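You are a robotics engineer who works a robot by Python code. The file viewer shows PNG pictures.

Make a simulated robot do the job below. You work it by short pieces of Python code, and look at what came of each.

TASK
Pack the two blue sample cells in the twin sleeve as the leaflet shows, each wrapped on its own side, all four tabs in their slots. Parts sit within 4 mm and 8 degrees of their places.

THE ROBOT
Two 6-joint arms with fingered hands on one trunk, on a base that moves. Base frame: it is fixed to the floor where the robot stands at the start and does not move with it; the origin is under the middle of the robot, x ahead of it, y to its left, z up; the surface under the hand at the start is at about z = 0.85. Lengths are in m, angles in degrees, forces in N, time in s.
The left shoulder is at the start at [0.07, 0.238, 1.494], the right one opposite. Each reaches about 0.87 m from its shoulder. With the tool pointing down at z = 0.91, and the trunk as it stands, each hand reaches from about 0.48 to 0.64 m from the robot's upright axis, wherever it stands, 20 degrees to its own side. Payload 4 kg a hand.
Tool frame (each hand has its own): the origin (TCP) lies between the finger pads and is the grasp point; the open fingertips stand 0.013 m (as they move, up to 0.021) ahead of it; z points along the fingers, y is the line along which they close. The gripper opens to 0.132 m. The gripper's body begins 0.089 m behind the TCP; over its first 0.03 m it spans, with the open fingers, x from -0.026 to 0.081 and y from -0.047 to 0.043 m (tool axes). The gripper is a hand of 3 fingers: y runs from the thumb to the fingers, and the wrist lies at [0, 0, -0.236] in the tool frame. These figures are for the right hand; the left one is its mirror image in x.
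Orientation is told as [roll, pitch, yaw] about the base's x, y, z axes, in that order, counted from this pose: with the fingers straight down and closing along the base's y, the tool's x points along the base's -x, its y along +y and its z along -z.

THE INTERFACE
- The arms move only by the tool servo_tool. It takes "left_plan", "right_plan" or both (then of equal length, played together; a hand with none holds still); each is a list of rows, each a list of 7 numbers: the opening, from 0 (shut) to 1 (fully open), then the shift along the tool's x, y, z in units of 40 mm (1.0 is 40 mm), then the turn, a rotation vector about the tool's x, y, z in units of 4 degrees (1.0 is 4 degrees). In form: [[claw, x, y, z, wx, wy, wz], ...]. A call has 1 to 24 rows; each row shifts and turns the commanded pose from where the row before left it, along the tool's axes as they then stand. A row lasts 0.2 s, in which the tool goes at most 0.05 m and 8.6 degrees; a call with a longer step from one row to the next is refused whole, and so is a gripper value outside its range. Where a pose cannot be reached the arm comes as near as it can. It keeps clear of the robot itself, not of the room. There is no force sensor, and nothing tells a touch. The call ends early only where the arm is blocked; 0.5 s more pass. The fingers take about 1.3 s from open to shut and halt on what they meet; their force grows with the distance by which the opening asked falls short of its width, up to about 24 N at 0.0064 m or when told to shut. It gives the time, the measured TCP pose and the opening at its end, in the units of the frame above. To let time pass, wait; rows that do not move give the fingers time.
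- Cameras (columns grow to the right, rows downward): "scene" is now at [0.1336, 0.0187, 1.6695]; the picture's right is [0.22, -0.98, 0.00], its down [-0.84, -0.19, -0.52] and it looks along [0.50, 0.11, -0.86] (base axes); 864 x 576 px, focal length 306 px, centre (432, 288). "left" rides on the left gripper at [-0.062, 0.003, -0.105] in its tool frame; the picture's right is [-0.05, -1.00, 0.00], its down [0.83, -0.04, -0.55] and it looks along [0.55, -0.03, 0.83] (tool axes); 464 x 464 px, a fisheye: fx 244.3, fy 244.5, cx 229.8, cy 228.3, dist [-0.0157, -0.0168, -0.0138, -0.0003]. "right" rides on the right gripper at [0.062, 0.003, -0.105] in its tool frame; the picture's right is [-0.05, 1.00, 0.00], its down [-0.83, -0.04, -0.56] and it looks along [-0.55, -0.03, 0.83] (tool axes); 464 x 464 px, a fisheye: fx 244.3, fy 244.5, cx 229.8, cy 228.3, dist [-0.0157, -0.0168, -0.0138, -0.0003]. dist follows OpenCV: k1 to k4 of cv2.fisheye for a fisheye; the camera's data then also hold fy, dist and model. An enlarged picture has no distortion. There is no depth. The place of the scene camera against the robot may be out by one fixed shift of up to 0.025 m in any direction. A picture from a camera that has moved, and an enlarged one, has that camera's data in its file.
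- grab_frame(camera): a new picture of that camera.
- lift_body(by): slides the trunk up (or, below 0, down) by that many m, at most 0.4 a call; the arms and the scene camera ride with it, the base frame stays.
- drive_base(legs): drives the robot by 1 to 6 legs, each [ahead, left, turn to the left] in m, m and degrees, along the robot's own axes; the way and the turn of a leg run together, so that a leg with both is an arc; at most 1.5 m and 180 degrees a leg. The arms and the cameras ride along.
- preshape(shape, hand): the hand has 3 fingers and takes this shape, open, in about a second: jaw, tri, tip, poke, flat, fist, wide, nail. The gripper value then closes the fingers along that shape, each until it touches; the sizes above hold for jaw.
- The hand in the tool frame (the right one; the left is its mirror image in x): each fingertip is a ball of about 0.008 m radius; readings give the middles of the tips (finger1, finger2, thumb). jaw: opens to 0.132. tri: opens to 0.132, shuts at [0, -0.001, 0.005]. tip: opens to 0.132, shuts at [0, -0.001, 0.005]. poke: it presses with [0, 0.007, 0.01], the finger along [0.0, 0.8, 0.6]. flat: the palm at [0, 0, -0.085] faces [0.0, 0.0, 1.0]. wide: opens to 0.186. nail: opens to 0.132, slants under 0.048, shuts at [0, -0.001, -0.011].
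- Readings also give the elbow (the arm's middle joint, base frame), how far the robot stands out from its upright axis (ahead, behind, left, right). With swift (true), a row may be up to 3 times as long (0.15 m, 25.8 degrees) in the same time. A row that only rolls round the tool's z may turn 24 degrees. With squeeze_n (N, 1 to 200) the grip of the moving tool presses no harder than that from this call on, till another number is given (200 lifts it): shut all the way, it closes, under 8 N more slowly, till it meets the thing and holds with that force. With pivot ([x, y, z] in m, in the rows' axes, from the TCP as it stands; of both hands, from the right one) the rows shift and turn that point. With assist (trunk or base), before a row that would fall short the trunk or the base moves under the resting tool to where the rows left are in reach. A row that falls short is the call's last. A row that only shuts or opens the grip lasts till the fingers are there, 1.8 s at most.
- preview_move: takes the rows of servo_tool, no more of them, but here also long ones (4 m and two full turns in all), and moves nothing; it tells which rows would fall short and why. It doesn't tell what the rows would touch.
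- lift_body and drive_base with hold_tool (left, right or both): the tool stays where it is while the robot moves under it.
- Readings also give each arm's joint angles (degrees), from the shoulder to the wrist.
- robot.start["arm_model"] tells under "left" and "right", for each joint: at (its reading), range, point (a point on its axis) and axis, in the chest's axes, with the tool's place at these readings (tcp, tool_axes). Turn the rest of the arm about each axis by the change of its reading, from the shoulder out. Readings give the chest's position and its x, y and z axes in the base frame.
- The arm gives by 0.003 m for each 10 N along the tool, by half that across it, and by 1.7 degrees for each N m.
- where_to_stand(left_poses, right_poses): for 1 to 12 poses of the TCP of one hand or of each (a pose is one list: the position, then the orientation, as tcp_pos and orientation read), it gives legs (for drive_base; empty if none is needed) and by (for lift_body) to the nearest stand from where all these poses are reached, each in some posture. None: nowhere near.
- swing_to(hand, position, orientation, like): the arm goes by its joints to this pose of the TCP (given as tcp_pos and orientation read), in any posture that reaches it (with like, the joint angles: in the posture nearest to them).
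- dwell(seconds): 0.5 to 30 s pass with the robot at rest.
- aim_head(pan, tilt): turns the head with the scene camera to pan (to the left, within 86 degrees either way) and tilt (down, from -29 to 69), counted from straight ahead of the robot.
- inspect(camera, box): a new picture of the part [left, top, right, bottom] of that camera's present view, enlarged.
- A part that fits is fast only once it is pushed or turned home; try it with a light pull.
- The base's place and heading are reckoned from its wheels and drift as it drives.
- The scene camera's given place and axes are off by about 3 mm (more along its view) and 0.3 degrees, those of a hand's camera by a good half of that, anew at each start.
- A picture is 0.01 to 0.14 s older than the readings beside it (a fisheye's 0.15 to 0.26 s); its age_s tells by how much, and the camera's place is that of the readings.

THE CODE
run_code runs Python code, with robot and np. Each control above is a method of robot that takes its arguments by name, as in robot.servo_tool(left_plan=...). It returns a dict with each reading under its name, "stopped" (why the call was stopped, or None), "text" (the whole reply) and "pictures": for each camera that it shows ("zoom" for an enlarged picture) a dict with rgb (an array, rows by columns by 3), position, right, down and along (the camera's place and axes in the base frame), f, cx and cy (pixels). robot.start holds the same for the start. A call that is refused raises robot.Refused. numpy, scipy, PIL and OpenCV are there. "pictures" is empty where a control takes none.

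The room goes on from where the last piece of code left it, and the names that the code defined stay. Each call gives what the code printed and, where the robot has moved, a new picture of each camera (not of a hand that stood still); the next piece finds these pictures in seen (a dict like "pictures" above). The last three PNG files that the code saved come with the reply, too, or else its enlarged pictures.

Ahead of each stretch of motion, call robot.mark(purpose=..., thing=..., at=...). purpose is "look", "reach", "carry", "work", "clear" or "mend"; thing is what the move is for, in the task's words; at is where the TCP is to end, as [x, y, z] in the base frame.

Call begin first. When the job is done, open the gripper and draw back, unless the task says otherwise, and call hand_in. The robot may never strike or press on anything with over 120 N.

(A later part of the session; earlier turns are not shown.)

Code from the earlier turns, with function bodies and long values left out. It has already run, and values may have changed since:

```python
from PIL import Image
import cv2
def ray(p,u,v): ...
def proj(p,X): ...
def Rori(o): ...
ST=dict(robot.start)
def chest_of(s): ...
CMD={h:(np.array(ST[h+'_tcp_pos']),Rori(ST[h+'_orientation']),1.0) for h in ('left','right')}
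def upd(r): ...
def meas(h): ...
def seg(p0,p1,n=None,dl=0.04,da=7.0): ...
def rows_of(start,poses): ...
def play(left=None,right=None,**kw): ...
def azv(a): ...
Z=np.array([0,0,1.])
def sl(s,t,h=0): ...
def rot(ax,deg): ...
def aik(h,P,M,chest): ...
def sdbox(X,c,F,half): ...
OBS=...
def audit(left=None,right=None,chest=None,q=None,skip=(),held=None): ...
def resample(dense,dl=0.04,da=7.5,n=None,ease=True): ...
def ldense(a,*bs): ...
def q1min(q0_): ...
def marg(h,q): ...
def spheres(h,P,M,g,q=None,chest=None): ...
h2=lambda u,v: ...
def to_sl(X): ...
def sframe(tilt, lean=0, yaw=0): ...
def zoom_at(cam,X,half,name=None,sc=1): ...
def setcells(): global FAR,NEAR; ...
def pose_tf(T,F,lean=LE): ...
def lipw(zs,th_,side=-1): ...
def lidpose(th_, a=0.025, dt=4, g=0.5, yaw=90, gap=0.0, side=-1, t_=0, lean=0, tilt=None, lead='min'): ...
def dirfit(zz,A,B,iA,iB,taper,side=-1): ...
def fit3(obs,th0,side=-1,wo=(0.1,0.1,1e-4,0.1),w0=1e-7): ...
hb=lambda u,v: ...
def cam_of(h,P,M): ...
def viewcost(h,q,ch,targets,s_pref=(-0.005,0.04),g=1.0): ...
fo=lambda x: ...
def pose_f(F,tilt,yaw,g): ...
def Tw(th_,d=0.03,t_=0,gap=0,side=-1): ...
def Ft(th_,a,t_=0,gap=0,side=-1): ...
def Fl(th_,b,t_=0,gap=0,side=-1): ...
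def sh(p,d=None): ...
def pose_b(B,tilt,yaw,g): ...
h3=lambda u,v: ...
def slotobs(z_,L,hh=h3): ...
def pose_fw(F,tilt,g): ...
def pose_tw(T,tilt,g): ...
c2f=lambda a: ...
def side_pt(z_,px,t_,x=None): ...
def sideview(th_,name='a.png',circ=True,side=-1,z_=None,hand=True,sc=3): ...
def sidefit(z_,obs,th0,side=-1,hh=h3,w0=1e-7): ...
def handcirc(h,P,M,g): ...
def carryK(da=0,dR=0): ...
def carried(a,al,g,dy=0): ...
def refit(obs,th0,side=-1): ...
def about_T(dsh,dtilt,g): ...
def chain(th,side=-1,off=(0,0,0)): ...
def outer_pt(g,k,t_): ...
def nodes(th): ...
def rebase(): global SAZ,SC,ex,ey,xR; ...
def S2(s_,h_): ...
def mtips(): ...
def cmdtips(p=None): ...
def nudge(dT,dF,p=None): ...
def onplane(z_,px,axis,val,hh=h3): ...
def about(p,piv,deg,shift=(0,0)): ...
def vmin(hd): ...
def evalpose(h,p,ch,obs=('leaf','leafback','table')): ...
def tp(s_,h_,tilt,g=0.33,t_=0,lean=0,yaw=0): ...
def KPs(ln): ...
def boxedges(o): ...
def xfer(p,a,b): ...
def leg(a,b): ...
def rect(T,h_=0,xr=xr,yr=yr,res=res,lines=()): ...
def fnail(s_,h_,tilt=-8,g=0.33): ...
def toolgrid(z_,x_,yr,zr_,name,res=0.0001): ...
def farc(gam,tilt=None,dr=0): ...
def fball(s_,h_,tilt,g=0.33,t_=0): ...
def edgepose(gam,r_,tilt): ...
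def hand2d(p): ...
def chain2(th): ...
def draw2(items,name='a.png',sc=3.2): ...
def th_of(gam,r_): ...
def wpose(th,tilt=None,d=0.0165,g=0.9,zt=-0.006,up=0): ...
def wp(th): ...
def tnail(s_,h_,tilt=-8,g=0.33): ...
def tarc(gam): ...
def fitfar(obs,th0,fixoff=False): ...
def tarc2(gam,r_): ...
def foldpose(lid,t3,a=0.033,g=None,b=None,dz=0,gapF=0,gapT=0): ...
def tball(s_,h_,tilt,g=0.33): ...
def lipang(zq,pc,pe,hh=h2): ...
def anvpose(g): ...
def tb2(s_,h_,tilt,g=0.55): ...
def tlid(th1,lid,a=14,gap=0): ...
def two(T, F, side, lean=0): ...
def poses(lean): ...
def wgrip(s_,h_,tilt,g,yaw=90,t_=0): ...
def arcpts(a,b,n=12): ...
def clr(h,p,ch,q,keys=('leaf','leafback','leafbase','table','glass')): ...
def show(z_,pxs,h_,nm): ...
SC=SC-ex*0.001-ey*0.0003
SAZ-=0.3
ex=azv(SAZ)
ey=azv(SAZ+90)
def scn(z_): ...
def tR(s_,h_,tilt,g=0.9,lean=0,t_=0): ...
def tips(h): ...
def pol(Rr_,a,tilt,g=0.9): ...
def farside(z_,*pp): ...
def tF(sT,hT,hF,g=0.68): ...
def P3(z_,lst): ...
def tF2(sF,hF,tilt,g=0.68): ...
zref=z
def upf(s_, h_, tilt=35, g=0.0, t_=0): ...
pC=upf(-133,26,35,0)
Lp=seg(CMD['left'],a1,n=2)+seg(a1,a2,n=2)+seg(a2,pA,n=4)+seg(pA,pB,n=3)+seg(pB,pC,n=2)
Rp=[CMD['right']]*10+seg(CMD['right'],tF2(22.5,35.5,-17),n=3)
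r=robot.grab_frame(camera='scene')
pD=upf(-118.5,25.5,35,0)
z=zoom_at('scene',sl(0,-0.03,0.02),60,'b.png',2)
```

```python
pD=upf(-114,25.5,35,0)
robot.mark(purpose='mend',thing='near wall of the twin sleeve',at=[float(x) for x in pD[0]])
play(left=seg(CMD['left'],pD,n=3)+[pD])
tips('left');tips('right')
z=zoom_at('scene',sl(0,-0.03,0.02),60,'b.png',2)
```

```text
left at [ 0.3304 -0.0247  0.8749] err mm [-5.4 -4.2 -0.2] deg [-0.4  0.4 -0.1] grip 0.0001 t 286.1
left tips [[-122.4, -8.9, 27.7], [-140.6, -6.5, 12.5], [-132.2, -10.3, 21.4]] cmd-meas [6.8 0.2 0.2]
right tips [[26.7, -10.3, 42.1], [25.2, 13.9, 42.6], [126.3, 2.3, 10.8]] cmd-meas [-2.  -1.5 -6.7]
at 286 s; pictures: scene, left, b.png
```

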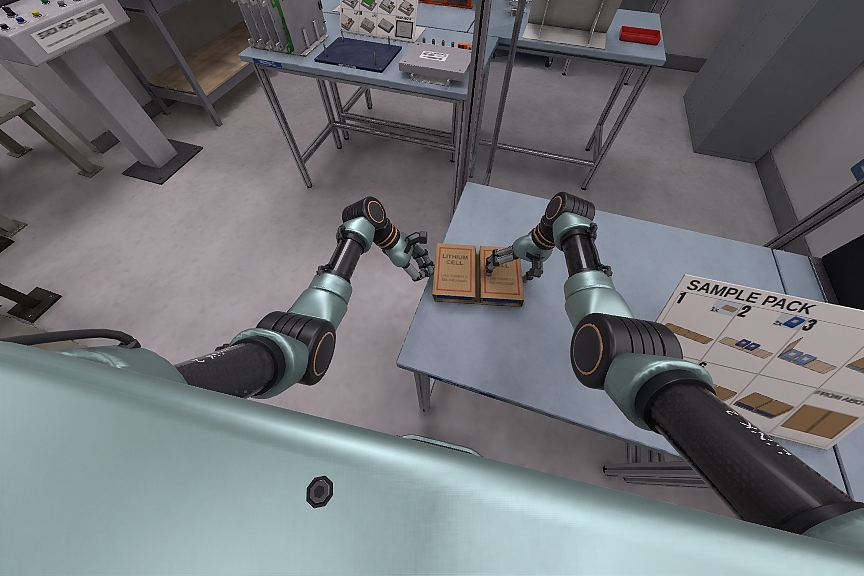

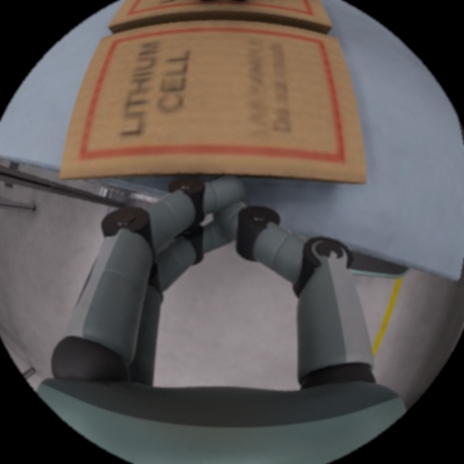

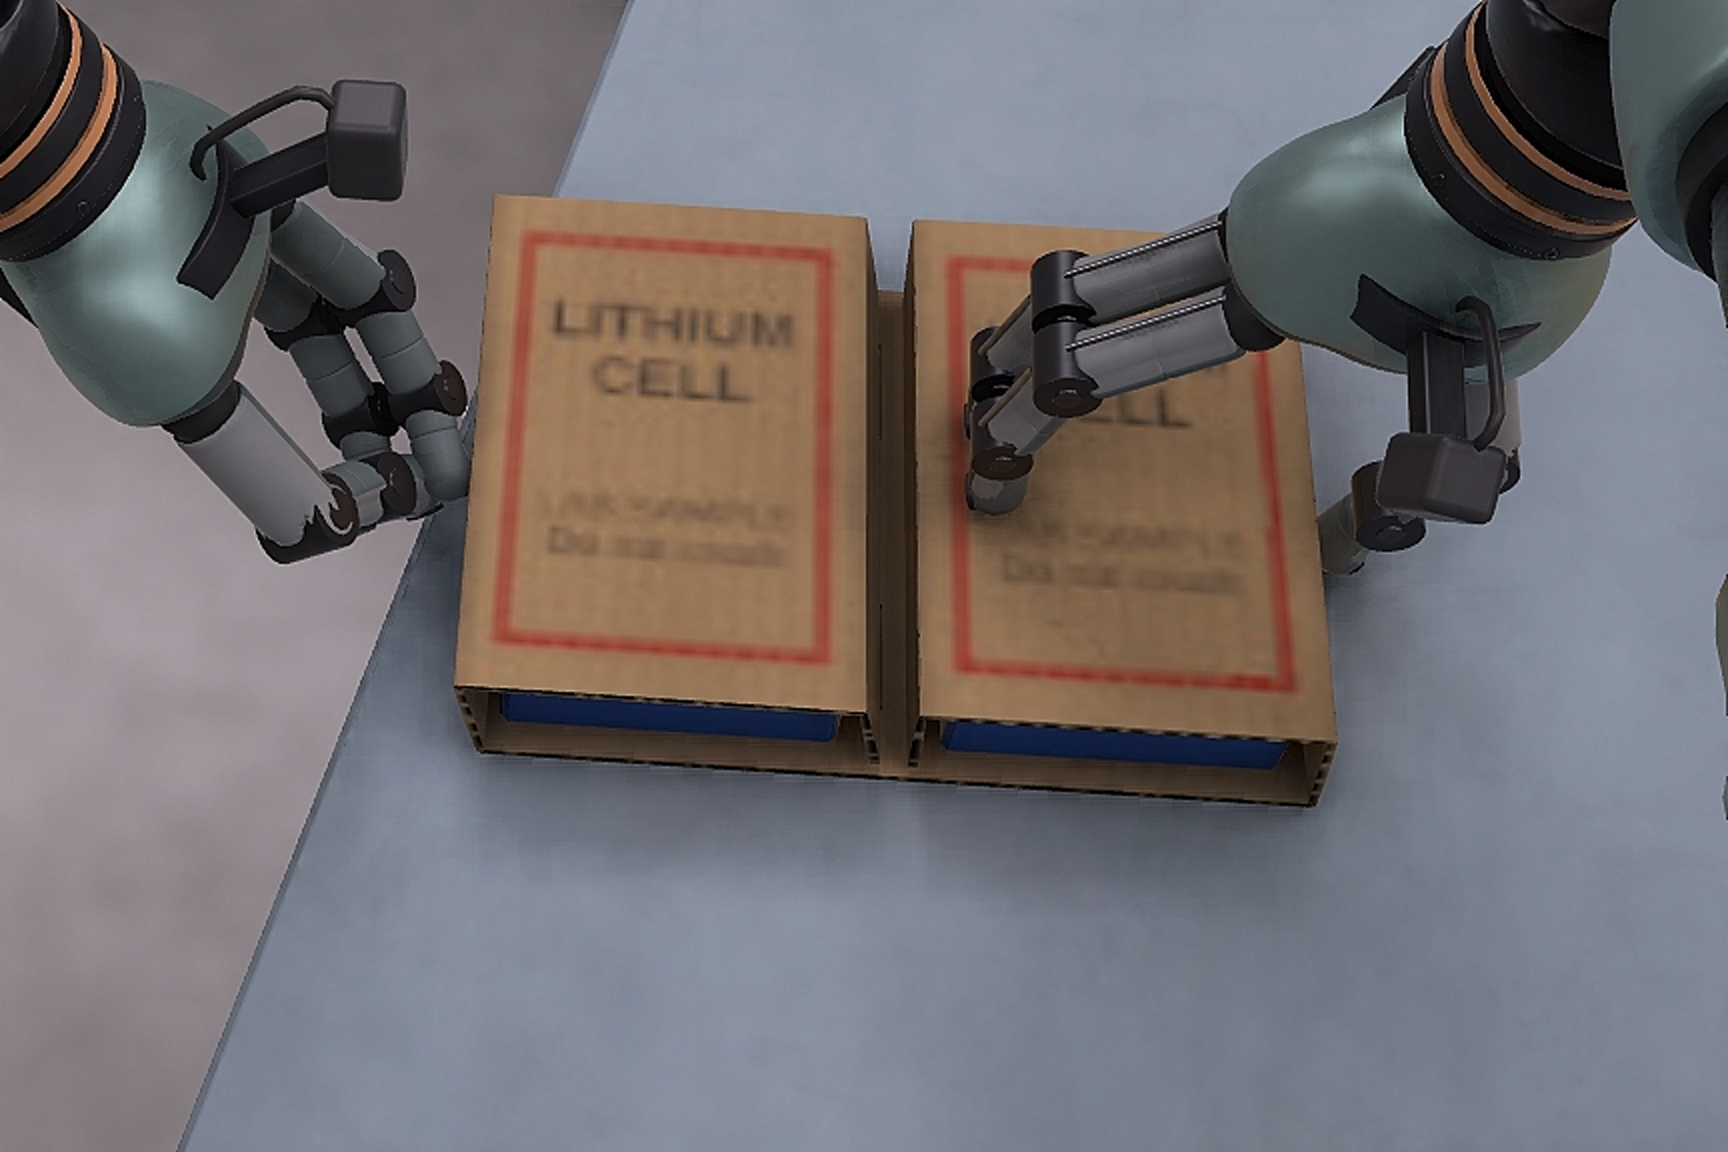

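```python
print('corners',P3(z,[((479,752),-0.082),((1315,806),-0.082),((454,686),-0.082),((1337,741),-0.082)]))
zs=scn(z)
A=show(zs,[(454,686),(867,713),(916,716),(1337,741)],0.0338,'top -t')
B=show(zs,[(495,195),(866,218),(914,221)],0.0338,'top +t')
C=show(zs,[(479,752),(1315,806)],-0.002,'bot')
print('az',np.degrees(np.arctan2(A[3,1]-A[0,1],A[3,0]-A[0,0])),np.degrees(np.arctan2(C[1,1]-C[0,1],C[1,0]-C[0,0])),[np.degrees(np.arctan2(A[i,0]-B[i,0],B[i,1]-A[i,1])) for i in range(3)])
def hook(s_,t_,h_,lean=75,g=0.62,yaw=0,roll=0):
    M=sframe(0,0,180); M=rot(Z,yaw)@rot(ex,lean)@rot(Z,roll)@M
    return (sl(s_/1000,t_/1000,h_/1000)-M@np.array([0,-(g*0.093+0.009),0.003]),M,g)
ch=chest_of(ST)
for lean in (50,60,70,75,80):
  for yaw in (-15,0,15):
    p=hook(-22,-84,20,lean,yaw=yaw)
    print(lean,yaw,(p[1][:,2]@np.array([ex,ey,Z]).T).round(2),[(q.round().tolist(),round(marg('left',q))) for q in aik('left',p[0],p[1],ch)])
```

```text
corners [[-108.5, -5.8], [116.3, 3.3], [-115.5, 29.3], [113.1, 38.8]]
top -t [[-115.2, -84.6], [-7.2, -82.4], [5.6, -82.1], [114.5, -79.1]] mean [ -0.6 -82. ]
top +t [[-118.9, 81.1], [-11.0, 82.9], [2.9, 83.1]] mean [-42.3  82.4]
bot [[-108.4, -84.1], [117.8, -79.1]] mean [  4.7 -81.6]
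az 1.3716438150945836 1.266278749917523 [np.float64(1.279174174829341), np.float64(1.3169124057932626), np.float64(0.936348864987453)]
50 -15 [ 0.2   0.74 -0.64] [([-14.0, -26.0, 0.0, 95.0, -11.0, -32.0, 71.0], -50), ([-14.0, -26.0, 0.0, 95.0, 169.0, 32.0, -109.0], -50)]
50 0 [ 0.    0.77 -0.64] [([-18.0, -35.0, 0.0, 93.0, -44.0, -26.0, 102.0], -76), ([-18.0, -35.0, 0.0, 93.0, 136.0, 26.0, -78.0], -76)]
50 15 [-0.2   0.74 -0.64] [([-18.0, -41.0, 0.0, 88.0, -82.0, -29.0, 142.0], -96), ([-18.0, -41.0, 0.0, 88.0, 98.0, 29.0, -38.0], -96)]
60 -15 [ 0.22  0.84 -0.5 ] [([-17.0, -24.0, 0.0, 91.0, 3.0, -17.0, 61.0], -43), ([-17.0, -24.0, 0.0, 91.0, -177.0, 17.0, -119.0], -43)]
60 0 [ 0.    0.87 -0.5 ] [([-20.0, -32.0, 0.0, 89.0, -69.0, -12.0, 129.0], -69), ([-20.0, -32.0, 0.0, 89.0, 111.0, 12.0, -51.0], -69)]
60 15 [-0.22  0.84 -0.5 ] [([-19.0, -39.0, 0.0, 82.0, -113.0, -25.0, 176.0], -89), ([-19.0, -39.0, 0.0, 82.0, 67.0, 25.0, -5.0], -89)]
70 -15 [ 0.24  0.91 -0.34] [([-17.0, -21.0, 0.0, 85.0, 84.0, -6.0, -18.0], -35), ([-17.0, -21.0, 0.0, 85.0, -96.0, 6.0, 162.0], -35)]
70 0 [ 0.    0.94 -0.34] [([-19.0, -29.0, 0.0, 81.0, -149.0, -13.0, -148.0], -60), ([-19.0, -29.0, 0.0, 81.0, 31.0, 13.0, 32.0], -60)]
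70 15 [-0.24  0.91 -0.34] [([-17.0, -35.0, 0.0, 73.0, -141.0, -32.0, -154.0], -78), ([-17.0, -35.0, 0.0, 73.0, 39.0, 32.0, 26.0], -78)]
75 -15 [ 0.25  0.93 -0.26] [([-16.0, -19.0, 0.0, 80.0, 137.0, -11.0, -69.0], -31), ([-16.0, -19.0, 0.0, 80.0, -43.0, 11.0, 111.0], -31)]
75 0 [-0.    0.97 -0.26] [([-18.0, -27.0, 0.0, 77.0, -165.0, -19.0, -130.0], -55), ([-18.0, -27.0, 0.0, 77.0, 15.0, 19.0, 50.0], -55)]
75 15 [-0.25  0.93 -0.26] [([-15.0, -33.0, 0.0, 68.0, -149.0, -38.0, -145.0], -73), ([-15.0, -33.0, 0.0, 68.0, 31.0, 38.0, 35.0], -73)]
80 -15 [ 0.25  0.95 -0.17] [([-15.0, -18.0, 0.0, 75.0, 152.0, -19.0, -83.0], -27), ([-15.0, -18.0, 0.0, 75.0, -28.0, 19.0, 97.0], -27)]
80 0 [-0.    0.98 -0.17] [([-16.0, -26.0, 0.0, 71.0, -171.0, -27.0, -122.0], -49), ([-16.0, -26.0, 0.0, 71.0, 9.0, 27.0, 58.0], -49)]
80 15 [-0.25  0.95 -0.17] [([-12.0, -31.0, 0.0, 61.0, -154.0, -45.0, -138.0], -66), ([-12.0, -31.0, 0.0, 61.0, 26.0, 45.0, 42.0], -66)]
at 286 s; pictures: none, as the robot has not moved
```

```python
SC=SC+ex*0.0046+ey*0.0002; SAZ=SAZ+1.3; ex=azv(SAZ); ey=azv(SAZ+90); setcells()
print(SC,SAZ,OBS['packN'])
print(robot.start['arm_model']['left'])
for lean in (60,70,80):
  for yaw in (-20,-30,-40):
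    p=hook(-22,-84,20,lean,yaw=yaw,g=0.7)
    print(lean,yaw,[(q.round().tolist(),round(marg('left',q))) for q in aik('left',p[0],p[1],ch)])
```

```text
[0.4366 0.064  0.8524] 37.67848330107044 (array([0.3815, 0.0231, 0.8694]), array([[-0.5931, -0.8051,  0.    ],
       [ 0.8051, -0.5931,  0.    ],
       [ 0.    , -0.    ,  1.    ]]), array([0.082, 0.058, 0.019]))
{'at': [5.33, 11.1, 0.0, 109.09, 12.11, -113.93, 93.95], 'range': [[-66.0, 170.0], [-23.0, 147.0], [0.0, 0.0], [2.0, 144.0], [-164.0, 164.0], [-115.0, 115.0], [-172.0, 172.0]], 'point': [[0.0659, 0.1669, 0.0007], [0.0659, 0.2367, 0.0008], [0.0749, 0.2553, -0.0931], [0.1257, 0.2986, -0.3094], [0.23, 0.2977, -0.2948], [0.4252, 0.2842, -0.2069], [0.4255, 0.2842, -0.2619]], 'axis': [[0.0, -1.0, -0.0006], [0.9954, -0.0001, 0.0955], [0.0, 0.0, 0.0], [0.0184, -0.9812, -0.1923], [-0.9101, 0.0632, -0.4096], [-0.0689, -0.9976, -0.0009], [-0.0045, -0.0006, 1.0]], 'slides': [False, False, False, False, False, False, False], 'tcp': [0.4263, 0.2843, -0.4432], 'tool_axes': [[-1.0, 0.0, -0.0045], [0.0, 1.0, 0.0006], [0.0045, 0.0006, -1.0]]}
60 -20 [([-15.0, -21.0, 0.0, 91.0, 11.0, -19.0, 53.0], -36), ([-15.0, -21.0, 0.0, 91.0, -169.0, 19.0, -127.0], -36)]
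60 -30 [([-11.0, -15.0, 0.0, 90.0, 28.0, -27.0, 39.0], -19), ([-11.0, -15.0, 0.0, 90.0, -152.0, 27.0, -142.0], -19)]
60 -40 [([-6.0, -10.0, 0.0, 86.0, 40.0, -35.0, 29.0], -4), ([-6.0, -10.0, 0.0, 86.0, -140.0, 35.0, -151.0], -4)]
70 -20 [([-16.0, -19.0, 0.0, 85.0, 72.0, -9.0, -5.0], -28), ([-16.0, -19.0, 0.0, 85.0, -108.0, 9.0, 175.0], -28)]
70 -30 [([-12.0, -13.0, 0.0, 83.0, 68.0, -19.0, 2.0], -11), ([-12.0, -13.0, 0.0, 83.0, -112.0, 19.0, -178.0], -11)]
70 -40 [([-7.0, -8.0, 0.0, 80.0, 70.0, -29.0, 2.0], 3), ([-7.0, -8.0, 0.0, 80.0, -110.0, 29.0, -178.0], -6)]
80 -20 [([-13.0, -16.0, 0.0, 75.0, 141.0, -19.0, -71.0], -20), ([-13.0, -16.0, 0.0, 75.0, -39.0, 19.0, 109.0], -20)]
80 -30 [([-10.0, -11.0, 0.0, 74.0, 117.0, -23.0, -45.0], -5), ([-10.0, -11.0, 0.0, 74.0, -63.0, 23.0, 135.0], -5)]
80 -40 [([-5.0, -7.0, 0.0, 70.0, 105.0, -31.0, -32.0], 8), ([-5.0, -7.0, 0.0, 70.0, -75.0, 31.0, 148.0], 8)]
at 286 s; pictures: none, as the robot has not moved
```

```python
F_=np.array([ex,ey,Z]).T
OBS['packN']=(sl(-0.0625,0,0.0155),F_,np.array([0.0575,0.082,0.0185]))
OBS['packF']=(sl(0.058,0,0.0155),F_,np.array([0.056,0.082,0.0185]))
def hook(s_,t_,h_,lean=80,g=0.72,yaw=-38,roll=0):
    M=sframe(0,0,180); M=rot(Z,yaw)@rot(ex,lean)@M; M=rot(M[:,2],roll)@M
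    return (sl(s_/1000,t_/1000,h_/1000)-M@np.array([0,-(g*0.093+0.009),0.001]),M,g)
def eqw(pl): return [(p[0],p[1],(p[2]*0.093+0.001)/0.066) for p in pl]
for roll in (-3,3):
    p=hook(-22,-84,20,roll=roll); print(roll,[to_sl(p[0]+p[1]@np.array(v)).round().tolist() for v in ((0.012,0.076,0.002),(-0.012,0.076,0.002),(-0.062,0,-0.105),(0,0,-0.236))])
for lean in (78,82,85):
  for yaw in (-36,-40,-44):
    p=hook(-22,-84,20,lean,yaw=yaw); p2=hook(-30,-105,20,lean,yaw=yaw)
    print(lean,yaw,[(q.round().tolist(),round(marg('left',q))) for q in aik('left',p[0],p[1],ch) if q[5]<0],[(round(marg('left',q))) for q in aik('left',p2[0],p2[1],ch) if q[5]<0])
print([ (a,round(float(q1min(a)),1)) for a in (-20,-10,0,10,20,30,40,50)])
```

```text
-3 [[-143.0, 7.0, 0.0], [-141.0, 11.0, 24.0], [-142.0, -110.0, 95.0], [-226.0, -222.0, 57.0]]
3 [[-142.0, 10.0, 16.0], [-138.0, 13.0, 39.0], [-136.0, -113.0, 103.0], [-225.0, -221.0, 65.0]]
78 -36 [([-7.0, -8.0, 0.0, 74.0, 102.0, -26.0, -29.0], 3)] [3]
78 -40 [([-5.0, -7.0, 0.0, 72.0, 99.0, -30.0, -25.0], 7)] [8]
78 -44 [([-3.0, -5.0, 0.0, 70.0, 97.0, -34.0, -23.0], 12)] [13]
82 -36 [([-6.0, -8.0, 0.0, 69.0, 116.0, -30.0, -42.0], 4)] [5]
82 -40 [([-4.0, -6.0, 0.0, 67.0, 112.0, -33.0, -37.0], 9)] [10]
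82 -44 [([-1.0, -5.0, 0.0, 65.0, 109.0, -36.0, -34.0], 13)] [14]
85 -36 [([-5.0, -7.0, 0.0, 65.0, 124.0, -33.0, -50.0], 5)] [6]
85 -40 [([-3.0, -6.0, 0.0, 63.0, 119.0, -36.0, -45.0], 10)] [11]
85 -44 [([-0.0, -4.0, 0.0, 61.0, 116.0, -39.0, -41.0], 14)] [15]
[(-20, -9.2), (-10, -9.2), (0, -9.2), (10, -9.2), (20, -9.8), (30, -12.5), (40, -15.4), (50, -17.9)]
at 286 s; pictures: none, as the robot has not moved
```

```python
HK=dict(lean=81,yaw=-40,roll=2,g=0.74)
pre=hook(-33,-103,19,**HK)
far=(pre[0]-pre[1][:,2]*0.04+Z*0.015,pre[1],pre[2])
b1=(CMD['left'][0]-ex*0.03+Z*0.004,CMD['left'][1],0.1)
mid=(0.5*(b1[0]+far[0])-ex*0.03+Z*0.012,seg(b1,far,n=2)[0][1],0.5)
Lp=resample(ldense(CMD['left'],b1,mid,far,pre))
def tF3(sF,tF_,hF,tilt,g=0.68):
    p=tF2(sF,hF,tilt,g); return (p[0]+ey*tF_/1000,p[1],p[2])
r1=tF3(20,-3,52,-15); r2=tF3(19,-56,52,-15); r3=tF3(19,-58,35.5,-15)
Rp=[CMD['right']]*2+seg(CMD['right'],r1,n=2)+seg(r1,r2,n=3)+seg(r2,r3,n=3)
audit(left=eqw(Lp),right=Rp,skip=('glass','leafback','leafbase'))
for p in eqw(Lp):
    X,r_=spheres('left',*p); print(round(float((sdbox(X,*OBS['packN'])-r_).min()),3),end=' ')
print(robot.preview_move(left_plan=rows_of(CMD['left'],Lp))['text'][:600])
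```

```text
left 12 rows; unreachable 0 margin 11.4 maxstep 13.0 end q [ -8.  -5.   0.  73. 108. -32. -35.]
  clear {'table': -0.015, 'leaf': 0.347, 'cellN': 0.018, 'cellF': 0.044, 'packN': 0.01, 'packF': 0.029}
right 12 rows; unreachable 0 margin 3.5 maxstep 9.0 end q [ 27. -10.   0.  64.   6. -93. -93.]
  clear {'table': -0.0, 'leaf': 0.117, 'cellN': 0.025, 'cellF': 0.001, 'packN': 0.015, 'packF': -0.006}
  arm-arm 0.044 at row 11
0.01 0.023 0.029 0.025 0.021 0.016 0.015 0.023 0.031 0.038 0.023 0.01 every row is in reach
left fingertips at the last pose, as now bent (base frame): [[0.397, -0.031, 0.885], [0.394, -0.033, 0.861], [0.397, -0.033, 0.874]]
at 286 s; pictures: scene
```

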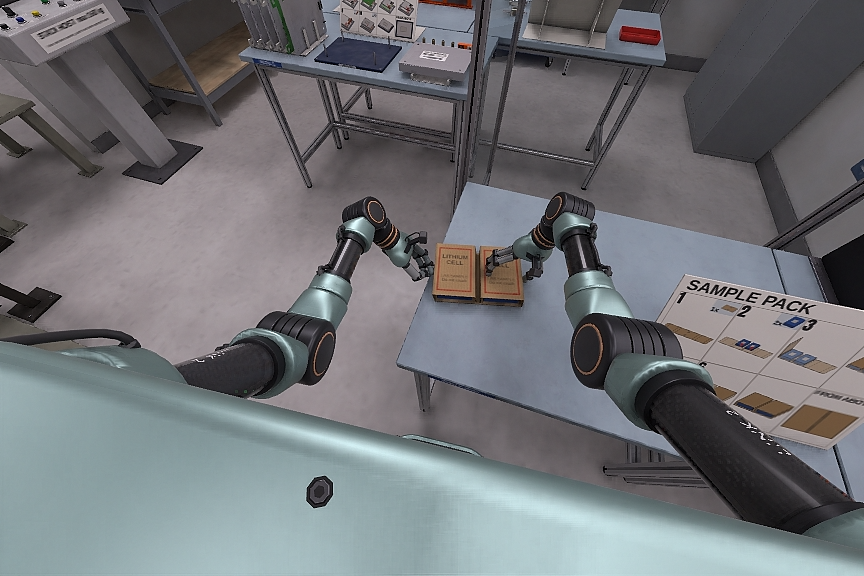

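```python
print(OBS['table'])
for lean in (72,75,78,81):
  for yaw in (-38,-42,-46):
    o=[]
    for (s_,t_,h_) in ((-33,-103,19),(-22,-83,19)):
        p=eqw([hook(s_,t_,h_,lean=lean,yaw=yaw,roll=2,g=0.76)])[0]; X,r_=spheres('left',*p); d=sdbox(X,*OBS['table'])-r_
        o.append((int(np.argmin(d)),round(float(d.min()),3),round(float(d[6]),3),to_sl(X[6]).round().tolist()))
    print(lean,yaw,o)
zs=scn(z); show(zs,[(632,0),(553,195),(420,525),(178,1150)],-0.003,'bench edge')
zz=zoom_at('scene',meas('left')[0]-meas('left')[1][:,2]*0.14,30,'c.png',2)
```

```text
(array([1.1948, 0.4266, 0.83  ]), array([[ 0.9205, -0.3907,  0.    ],
       [ 0.3907,  0.9205,  0.    ],
       [ 0.    ,  0.    ,  1.    ]]), array([0.967, 0.324, 0.019]))
72 -38 [(6, 0.0, 0.0, [-188.0, -169.0, 22.0]), (6, -0.002, -0.002, [-177.0, -149.0, 22.0])]
72 -42 [(6, 0.004, 0.004, [-192.0, -158.0, 22.0]), (6, 0.001, 0.001, [-181.0, -138.0, 22.0])]
72 -46 [(6, 0.007, 0.007, [-195.0, -147.0, 22.0]), (6, 0.004, 0.004, [-184.0, -127.0, 22.0])]
75 -38 [(6, -0.007, -0.007, [-188.0, -169.0, 15.0]), (6, -0.009, -0.009, [-177.0, -149.0, 15.0])]
75 -42 [(6, -0.002, -0.002, [-192.0, -158.0, 15.0]), (6, -0.006, -0.006, [-181.0, -138.0, 15.0])]
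75 -46 [(6, 0.002, 0.002, [-195.0, -147.0, 15.0]), (6, -0.002, -0.002, [-184.0, -127.0, 15.0])]
78 -38 [(6, -0.013, -0.013, [-187.0, -169.0, 7.0]), (6, -0.016, -0.016, [-176.0, -149.0, 7.0])]
78 -42 [(6, -0.007, -0.007, [-192.0, -158.0, 7.0]), (6, -0.012, -0.012, [-181.0, -138.0, 7.0])]
78 -46 [(6, -0.002, -0.002, [-195.0, -146.0, 7.0]), (6, -0.007, -0.007, [-184.0, -126.0, 7.0])]
81 -38 [(6, -0.017, -0.017, [-187.0, -168.0, -1.0]), (6, -0.022, -0.022, [-176.0, -148.0, -1.0])]
81 -42 [(6, -0.01, -0.01, [-191.0, -157.0, -1.0]), (6, -0.016, -0.016, [-180.0, -137.0, -1.0])]
81 -46 [(6, -0.004, -0.004, [-194.0, -146.0, -1.0]), (6, -0.01, -0.01, [-183.0, -126.0, -1.0])]
bench edge [[-84.3, 197.4], [-105.3, 115.2], [-136.7, -8.6], [-183.1, -201.2]] mean [-127.4   25.7]
at 286 s; pictures: c.png
```

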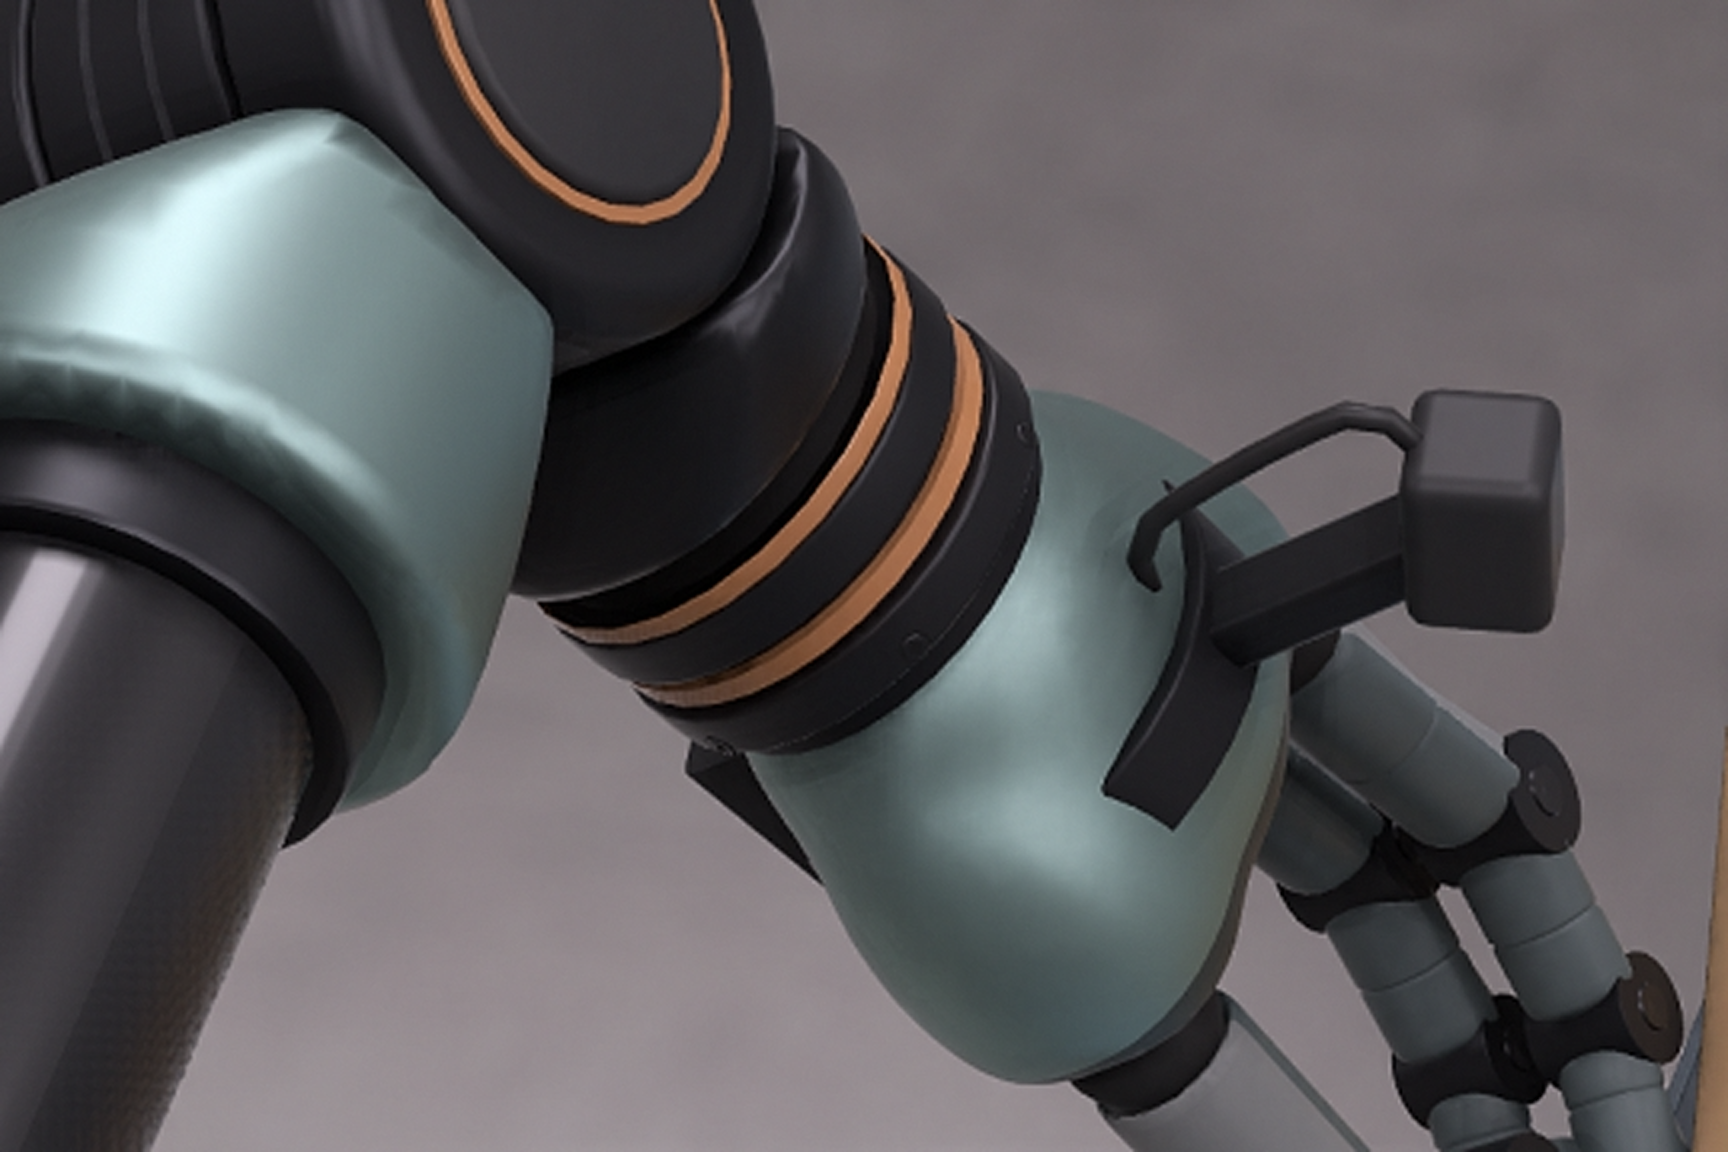

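```python
def toolray(z_,px,P,M):
    q=scn(z_); return M.T@(np.array(q['position'])-P),M.T@ray(q,*h2(*px))
def tri(rs):
    A=np.zeros((3,3));b=np.zeros(3)
    for o,d in rs:
        d=d/np.linalg.norm(d); Q=np.eye(3)-np.outer(d,d); A+=Q; b+=Q@o
    X=np.linalg.solve(A,b); return (X*1000).round(1),[round(1000*float(np.linalg.norm(np.cross(X-o,d/np.linalg.norm(d)))),1) for o,d in rs]
P1,M1=np.array([0.4075,0.0483,0.8739]),Rori([0.9,-32.0,36.4]); P2,M2=meas('left')
print('corner',tri([toolray(zref,(409,261),P1,M1),toolray(zz,(686,768),P2,M2)]))
print('cam check',tri([toolray(zref,(847,140),P1,M1),toolray(zz,(1484,510),P2,M2)]))
for px in ((686,768),(820,883),(693,742)):
    o,d=toolray(zz,px,P2,M2); print([( (o+d*(y-o[1])/d[1])*1000).round().tolist() for y in (-0.03,-0.02,-0.01)])
Image.fromarray(cv2.resize(zref['rgb'][60:220,160:320],None,fx=6,fy=6,interpolation=cv2.INTER_CUBIC)).save('c.png')
zr=zoom_at('scene',meas('right')[0]-meas('right')[1][:,2]*0.14,30,'d.png',2)
```

```text
corner (array([  39.6,  -14. , -137.9]), [0.3, 0.3])
cam check (array([ -75.1,   -7.8, -124.9]), [0.1, 0.1])
[[22.0, -30.0, -152.0], [33.0, -20.0, -143.0], [43.0, -10.0, -135.0]]
[[23.0, -30.0, -127.0], [34.0, -20.0, -118.0], [44.0, -10.0, -108.0]]
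[[18.0, -30.0, -156.0], [29.0, -20.0, -147.0], [39.0, -10.0, -138.0]]
at 286 s; pictures: c.png, d.png
```

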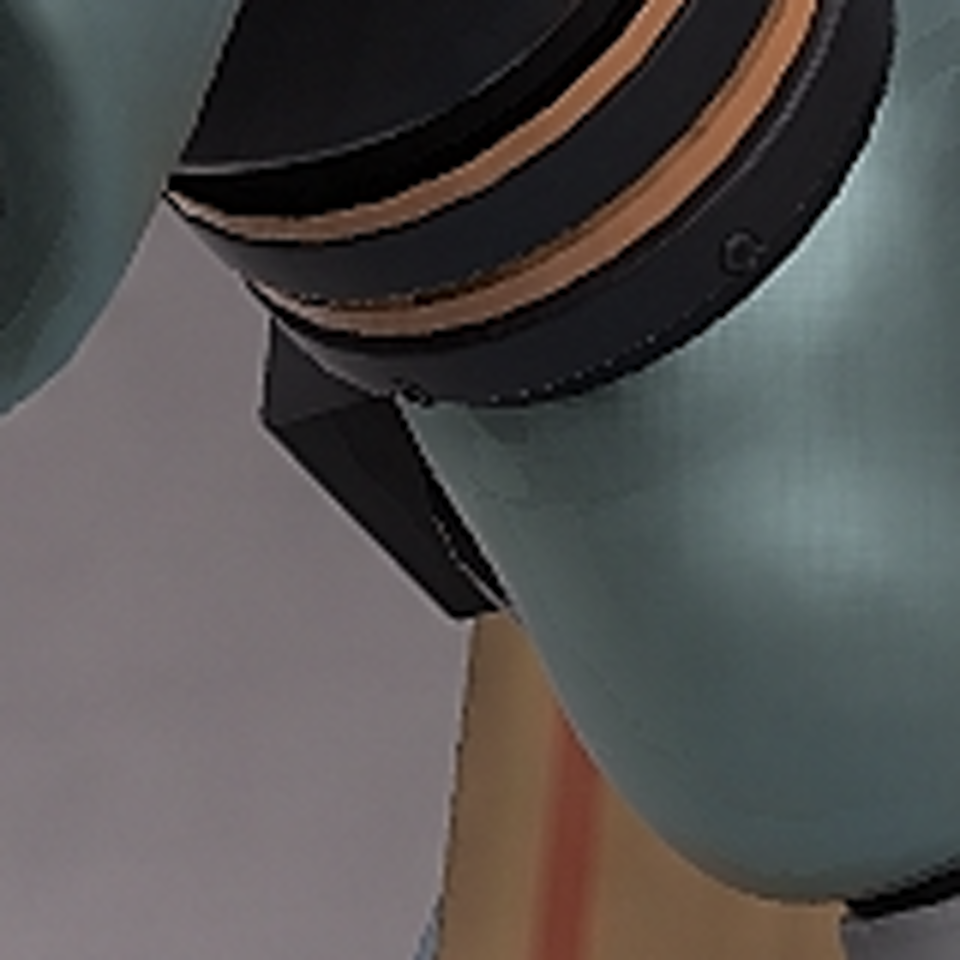

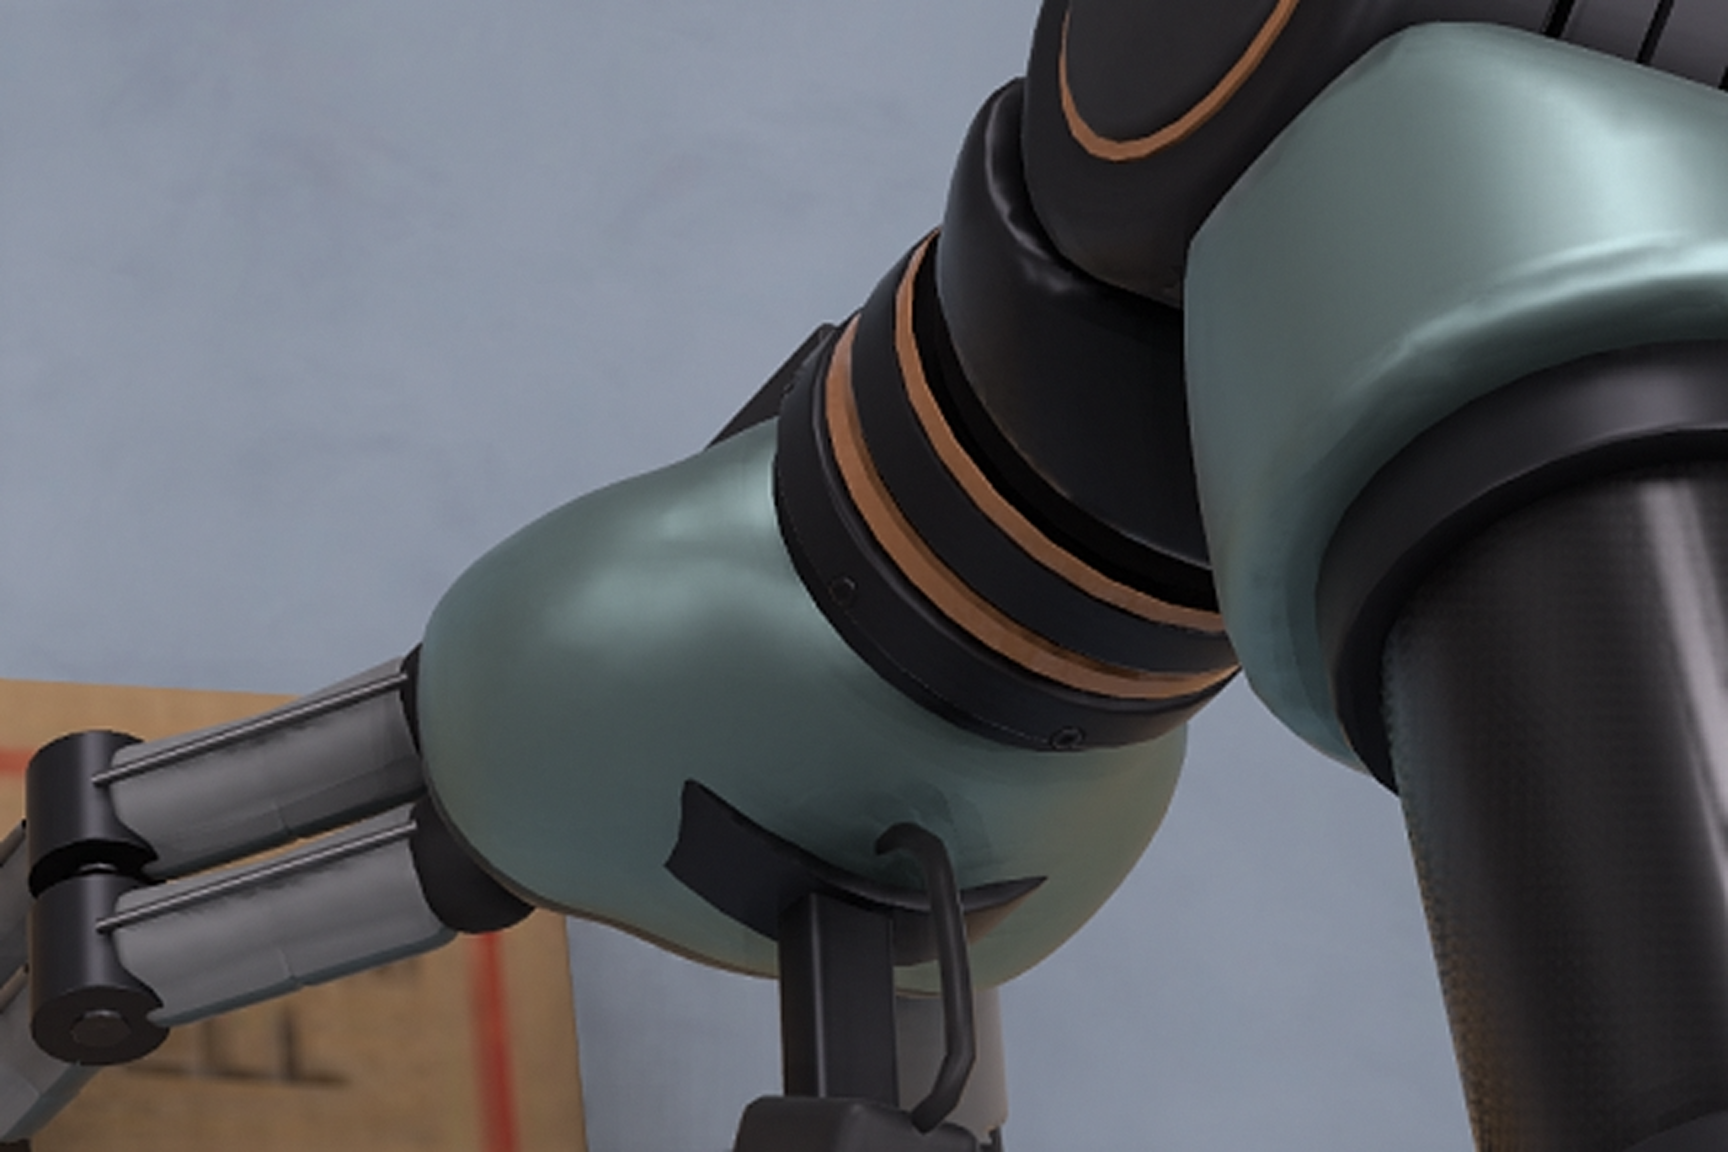

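```python
HK=dict(lean=79,yaw=-39,roll=2,g=0.74)
pre=hook(-30,-99,19.5,**HK)
far=(pre[0]-pre[1][:,2]*0.04+Z*0.015,pre[1],pre[2])
b1=(CMD['left'][0]-ex*0.03+Z*0.004,CMD['left'][1],0.1)
mid=(0.5*(b1[0]+far[0])-ex*0.03+Z*0.012,seg(b1,far,n=2)[0][1],0.55)
Lp=resample(ldense(CMD['left'],b1,mid,far,pre))
r1=tF3(21,-3,52,-17); r2=tF3(21,-56,52,-17); r3=tF3(21,-58,35.5,-17)
Rp=[CMD['right']]*2+seg(CMD['right'],r1,n=2)+seg(r1,r2,n=3)+seg(r2,r3,n=3)
audit(left=eqw(Lp),right=Rp,skip=('glass','leafback','leafbase'))
robot.mark(purpose='mend',thing='near tabs of the twin sleeve',at=[float(x) for x in pre[0]])
play(left=Lp,right=Rp)
tips('left');tips('right')
z=zoom_at('scene',sl(0,-0.03,0.02),60,'b.png',2)
```

```text
left 12 rows; unreachable 0 margin 8.7 maxstep 13.0 end q [ -8.  -6.   0.  75. 103. -30. -30.]
  clear {'table': -0.016, 'leaf': 0.346, 'cellN': 0.014, 'cellF': 0.04, 'packN': 0.006, 'packF': 0.025}
right 12 rows; unreachable 0 margin 7.3 maxstep 9.0 end q [ 28.  -9.   0.  63.   9. -92. -94.]
  clear {'table': -0.0, 'leaf': 0.116, 'cellN': 0.025, 'cellF': 0.001, 'packN': 0.015, 'packF': -0.006}
  arm-arm 0.042 at row 11
left at [ 0.3944 -0.0331  0.8744] err mm [-1.2 -1.7 -0.3] deg [-0.4 -0.1 -0.1] grip 0.1324 t 289.1
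right at [0.5303 0.063  0.8831] err mm [0.4 0.3 5.9] deg [-0.4  0.8  0.2] grip 0.0907 t 289.1
left tips [[-148.7, 2.0, 35.3], [-150.6, -1.3, 12.4], [-31.2, -98.5, 19.5]] cmd-meas [2.  0.6 0.3]
right tips [[20.9, -70.0, 41.8], [20.0, -46.4, 42.8], [123.4, -57.2, 10.0]] cmd-meas [-0.5  0.1 -5.9]
at 289 s; pictures: scene, right, left, b.png
```

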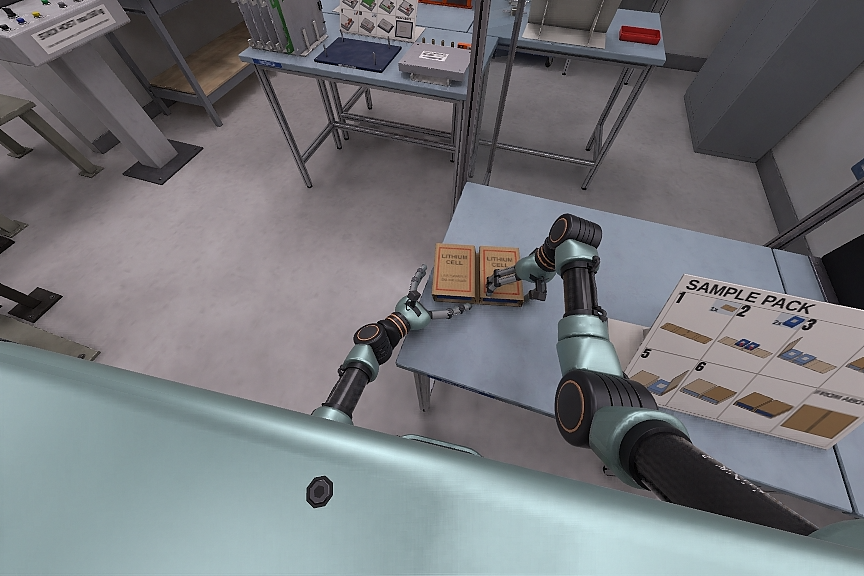

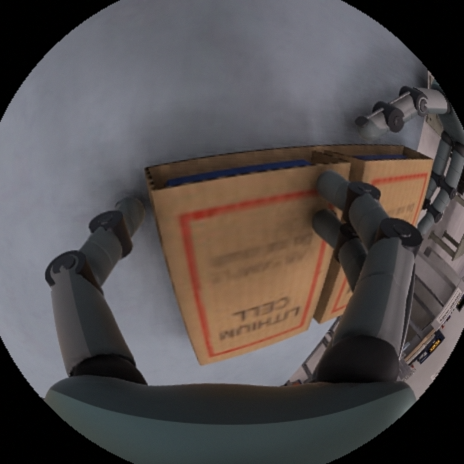

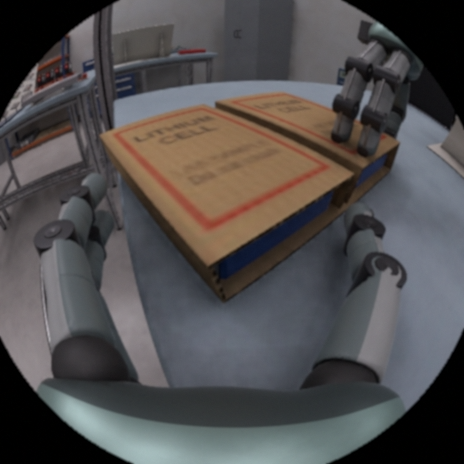

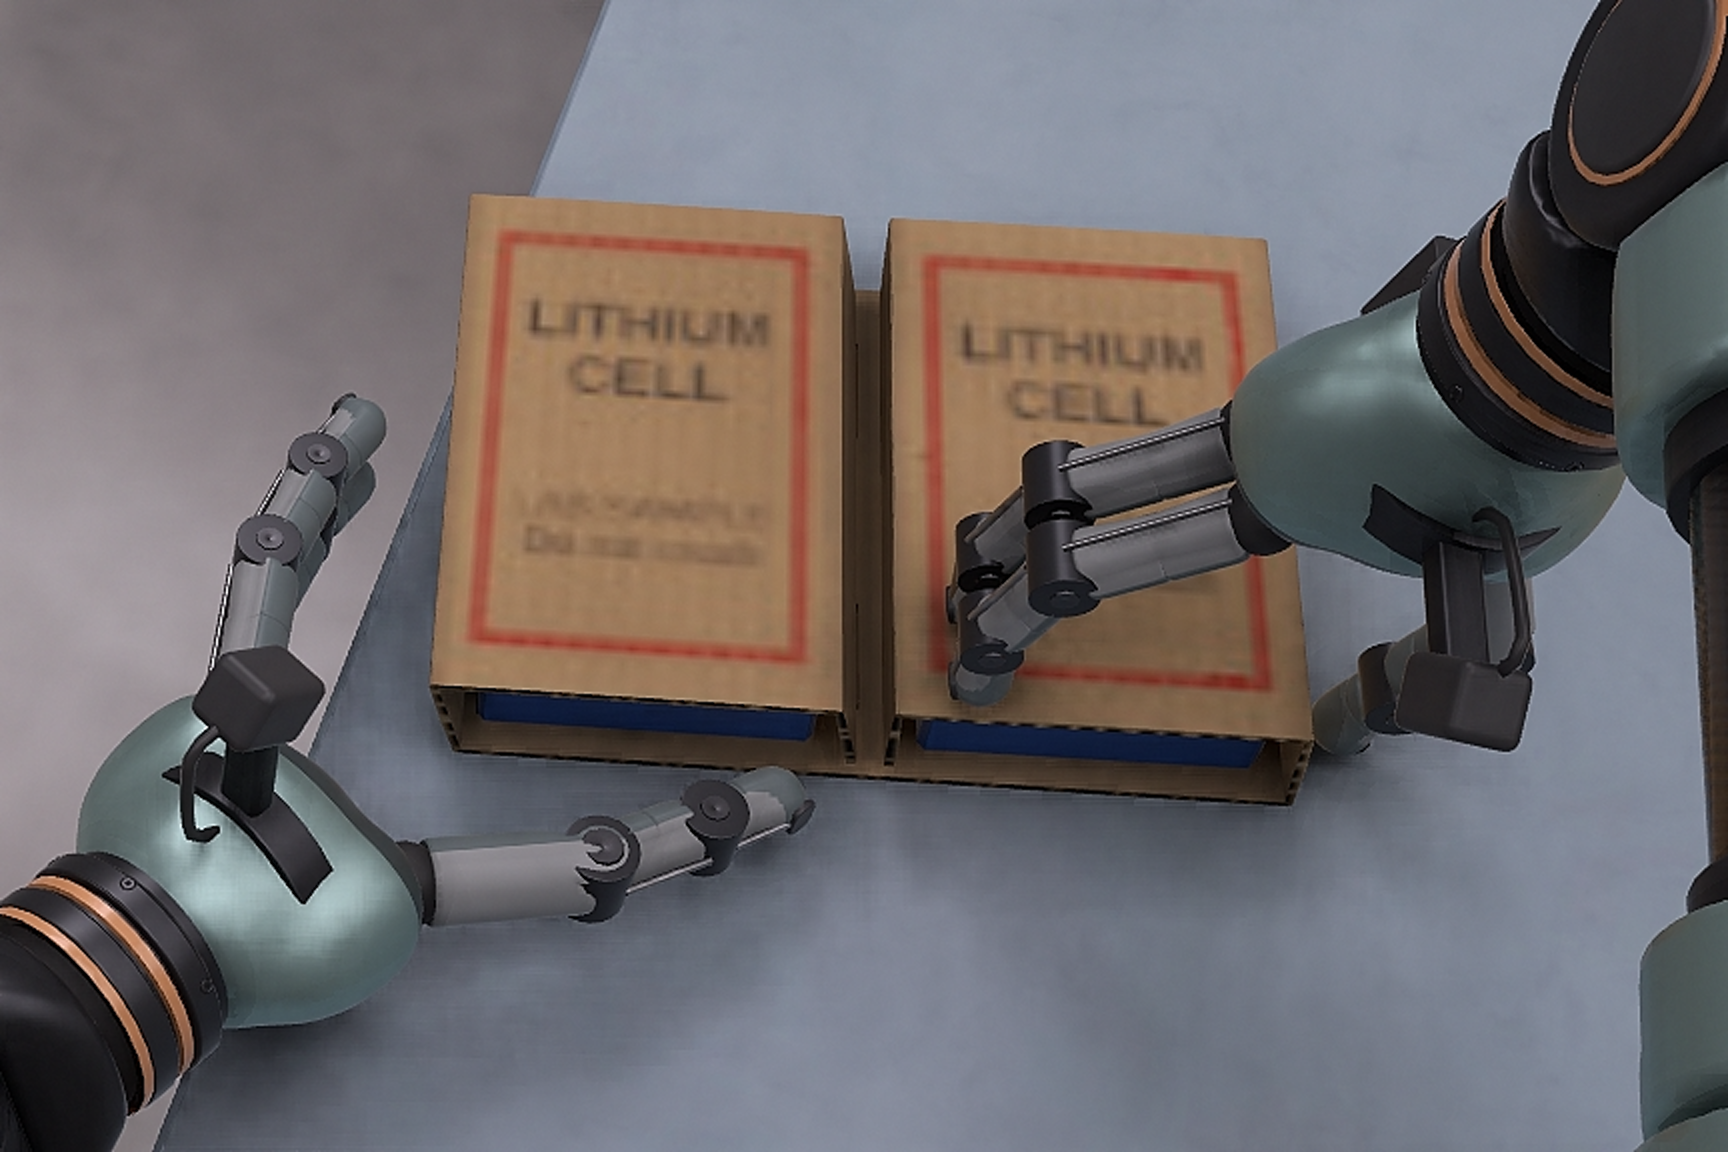

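```python
z=zoom_at('scene',sl(-0.03,-0.088,0.02),24,'c.png',2)
zr=zoom_at('right',sl(-0.03,-0.088,0.02),45,'d.png',2)
zl=zoom_at('left',sl(-0.03,-0.088,0.02),45,'e.png',2)
Pm,Mm=meas('left'); T=Pm+Mm@np.array(ST['left_fingertips'][2])
for nm,zz_ in (('scene',scn(z)),('right',zr),('left',zl)):
    print(nm,(2*proj(zz_,np.array([T,sl(-0.012,-0.082,0.0335),sl(-0.03,-0.082,0.0335),sl(-0.03,-0.082,0)]))).round().tolist())
```

```text
scene [[914.0, 672.0], [1113.0, 481.0], [941.0, 470.0], [909.0, 623.0]]
right [[366.0, 469.0], [283.0, 676.0], [417.0, 655.0], [182.0, 597.0]]
left [[515.0, 584.0], [518.0, 225.0], [391.0, 307.0], [233.0, 641.0]]
at 289 s; pictures: c.png, d.png, e.png
```

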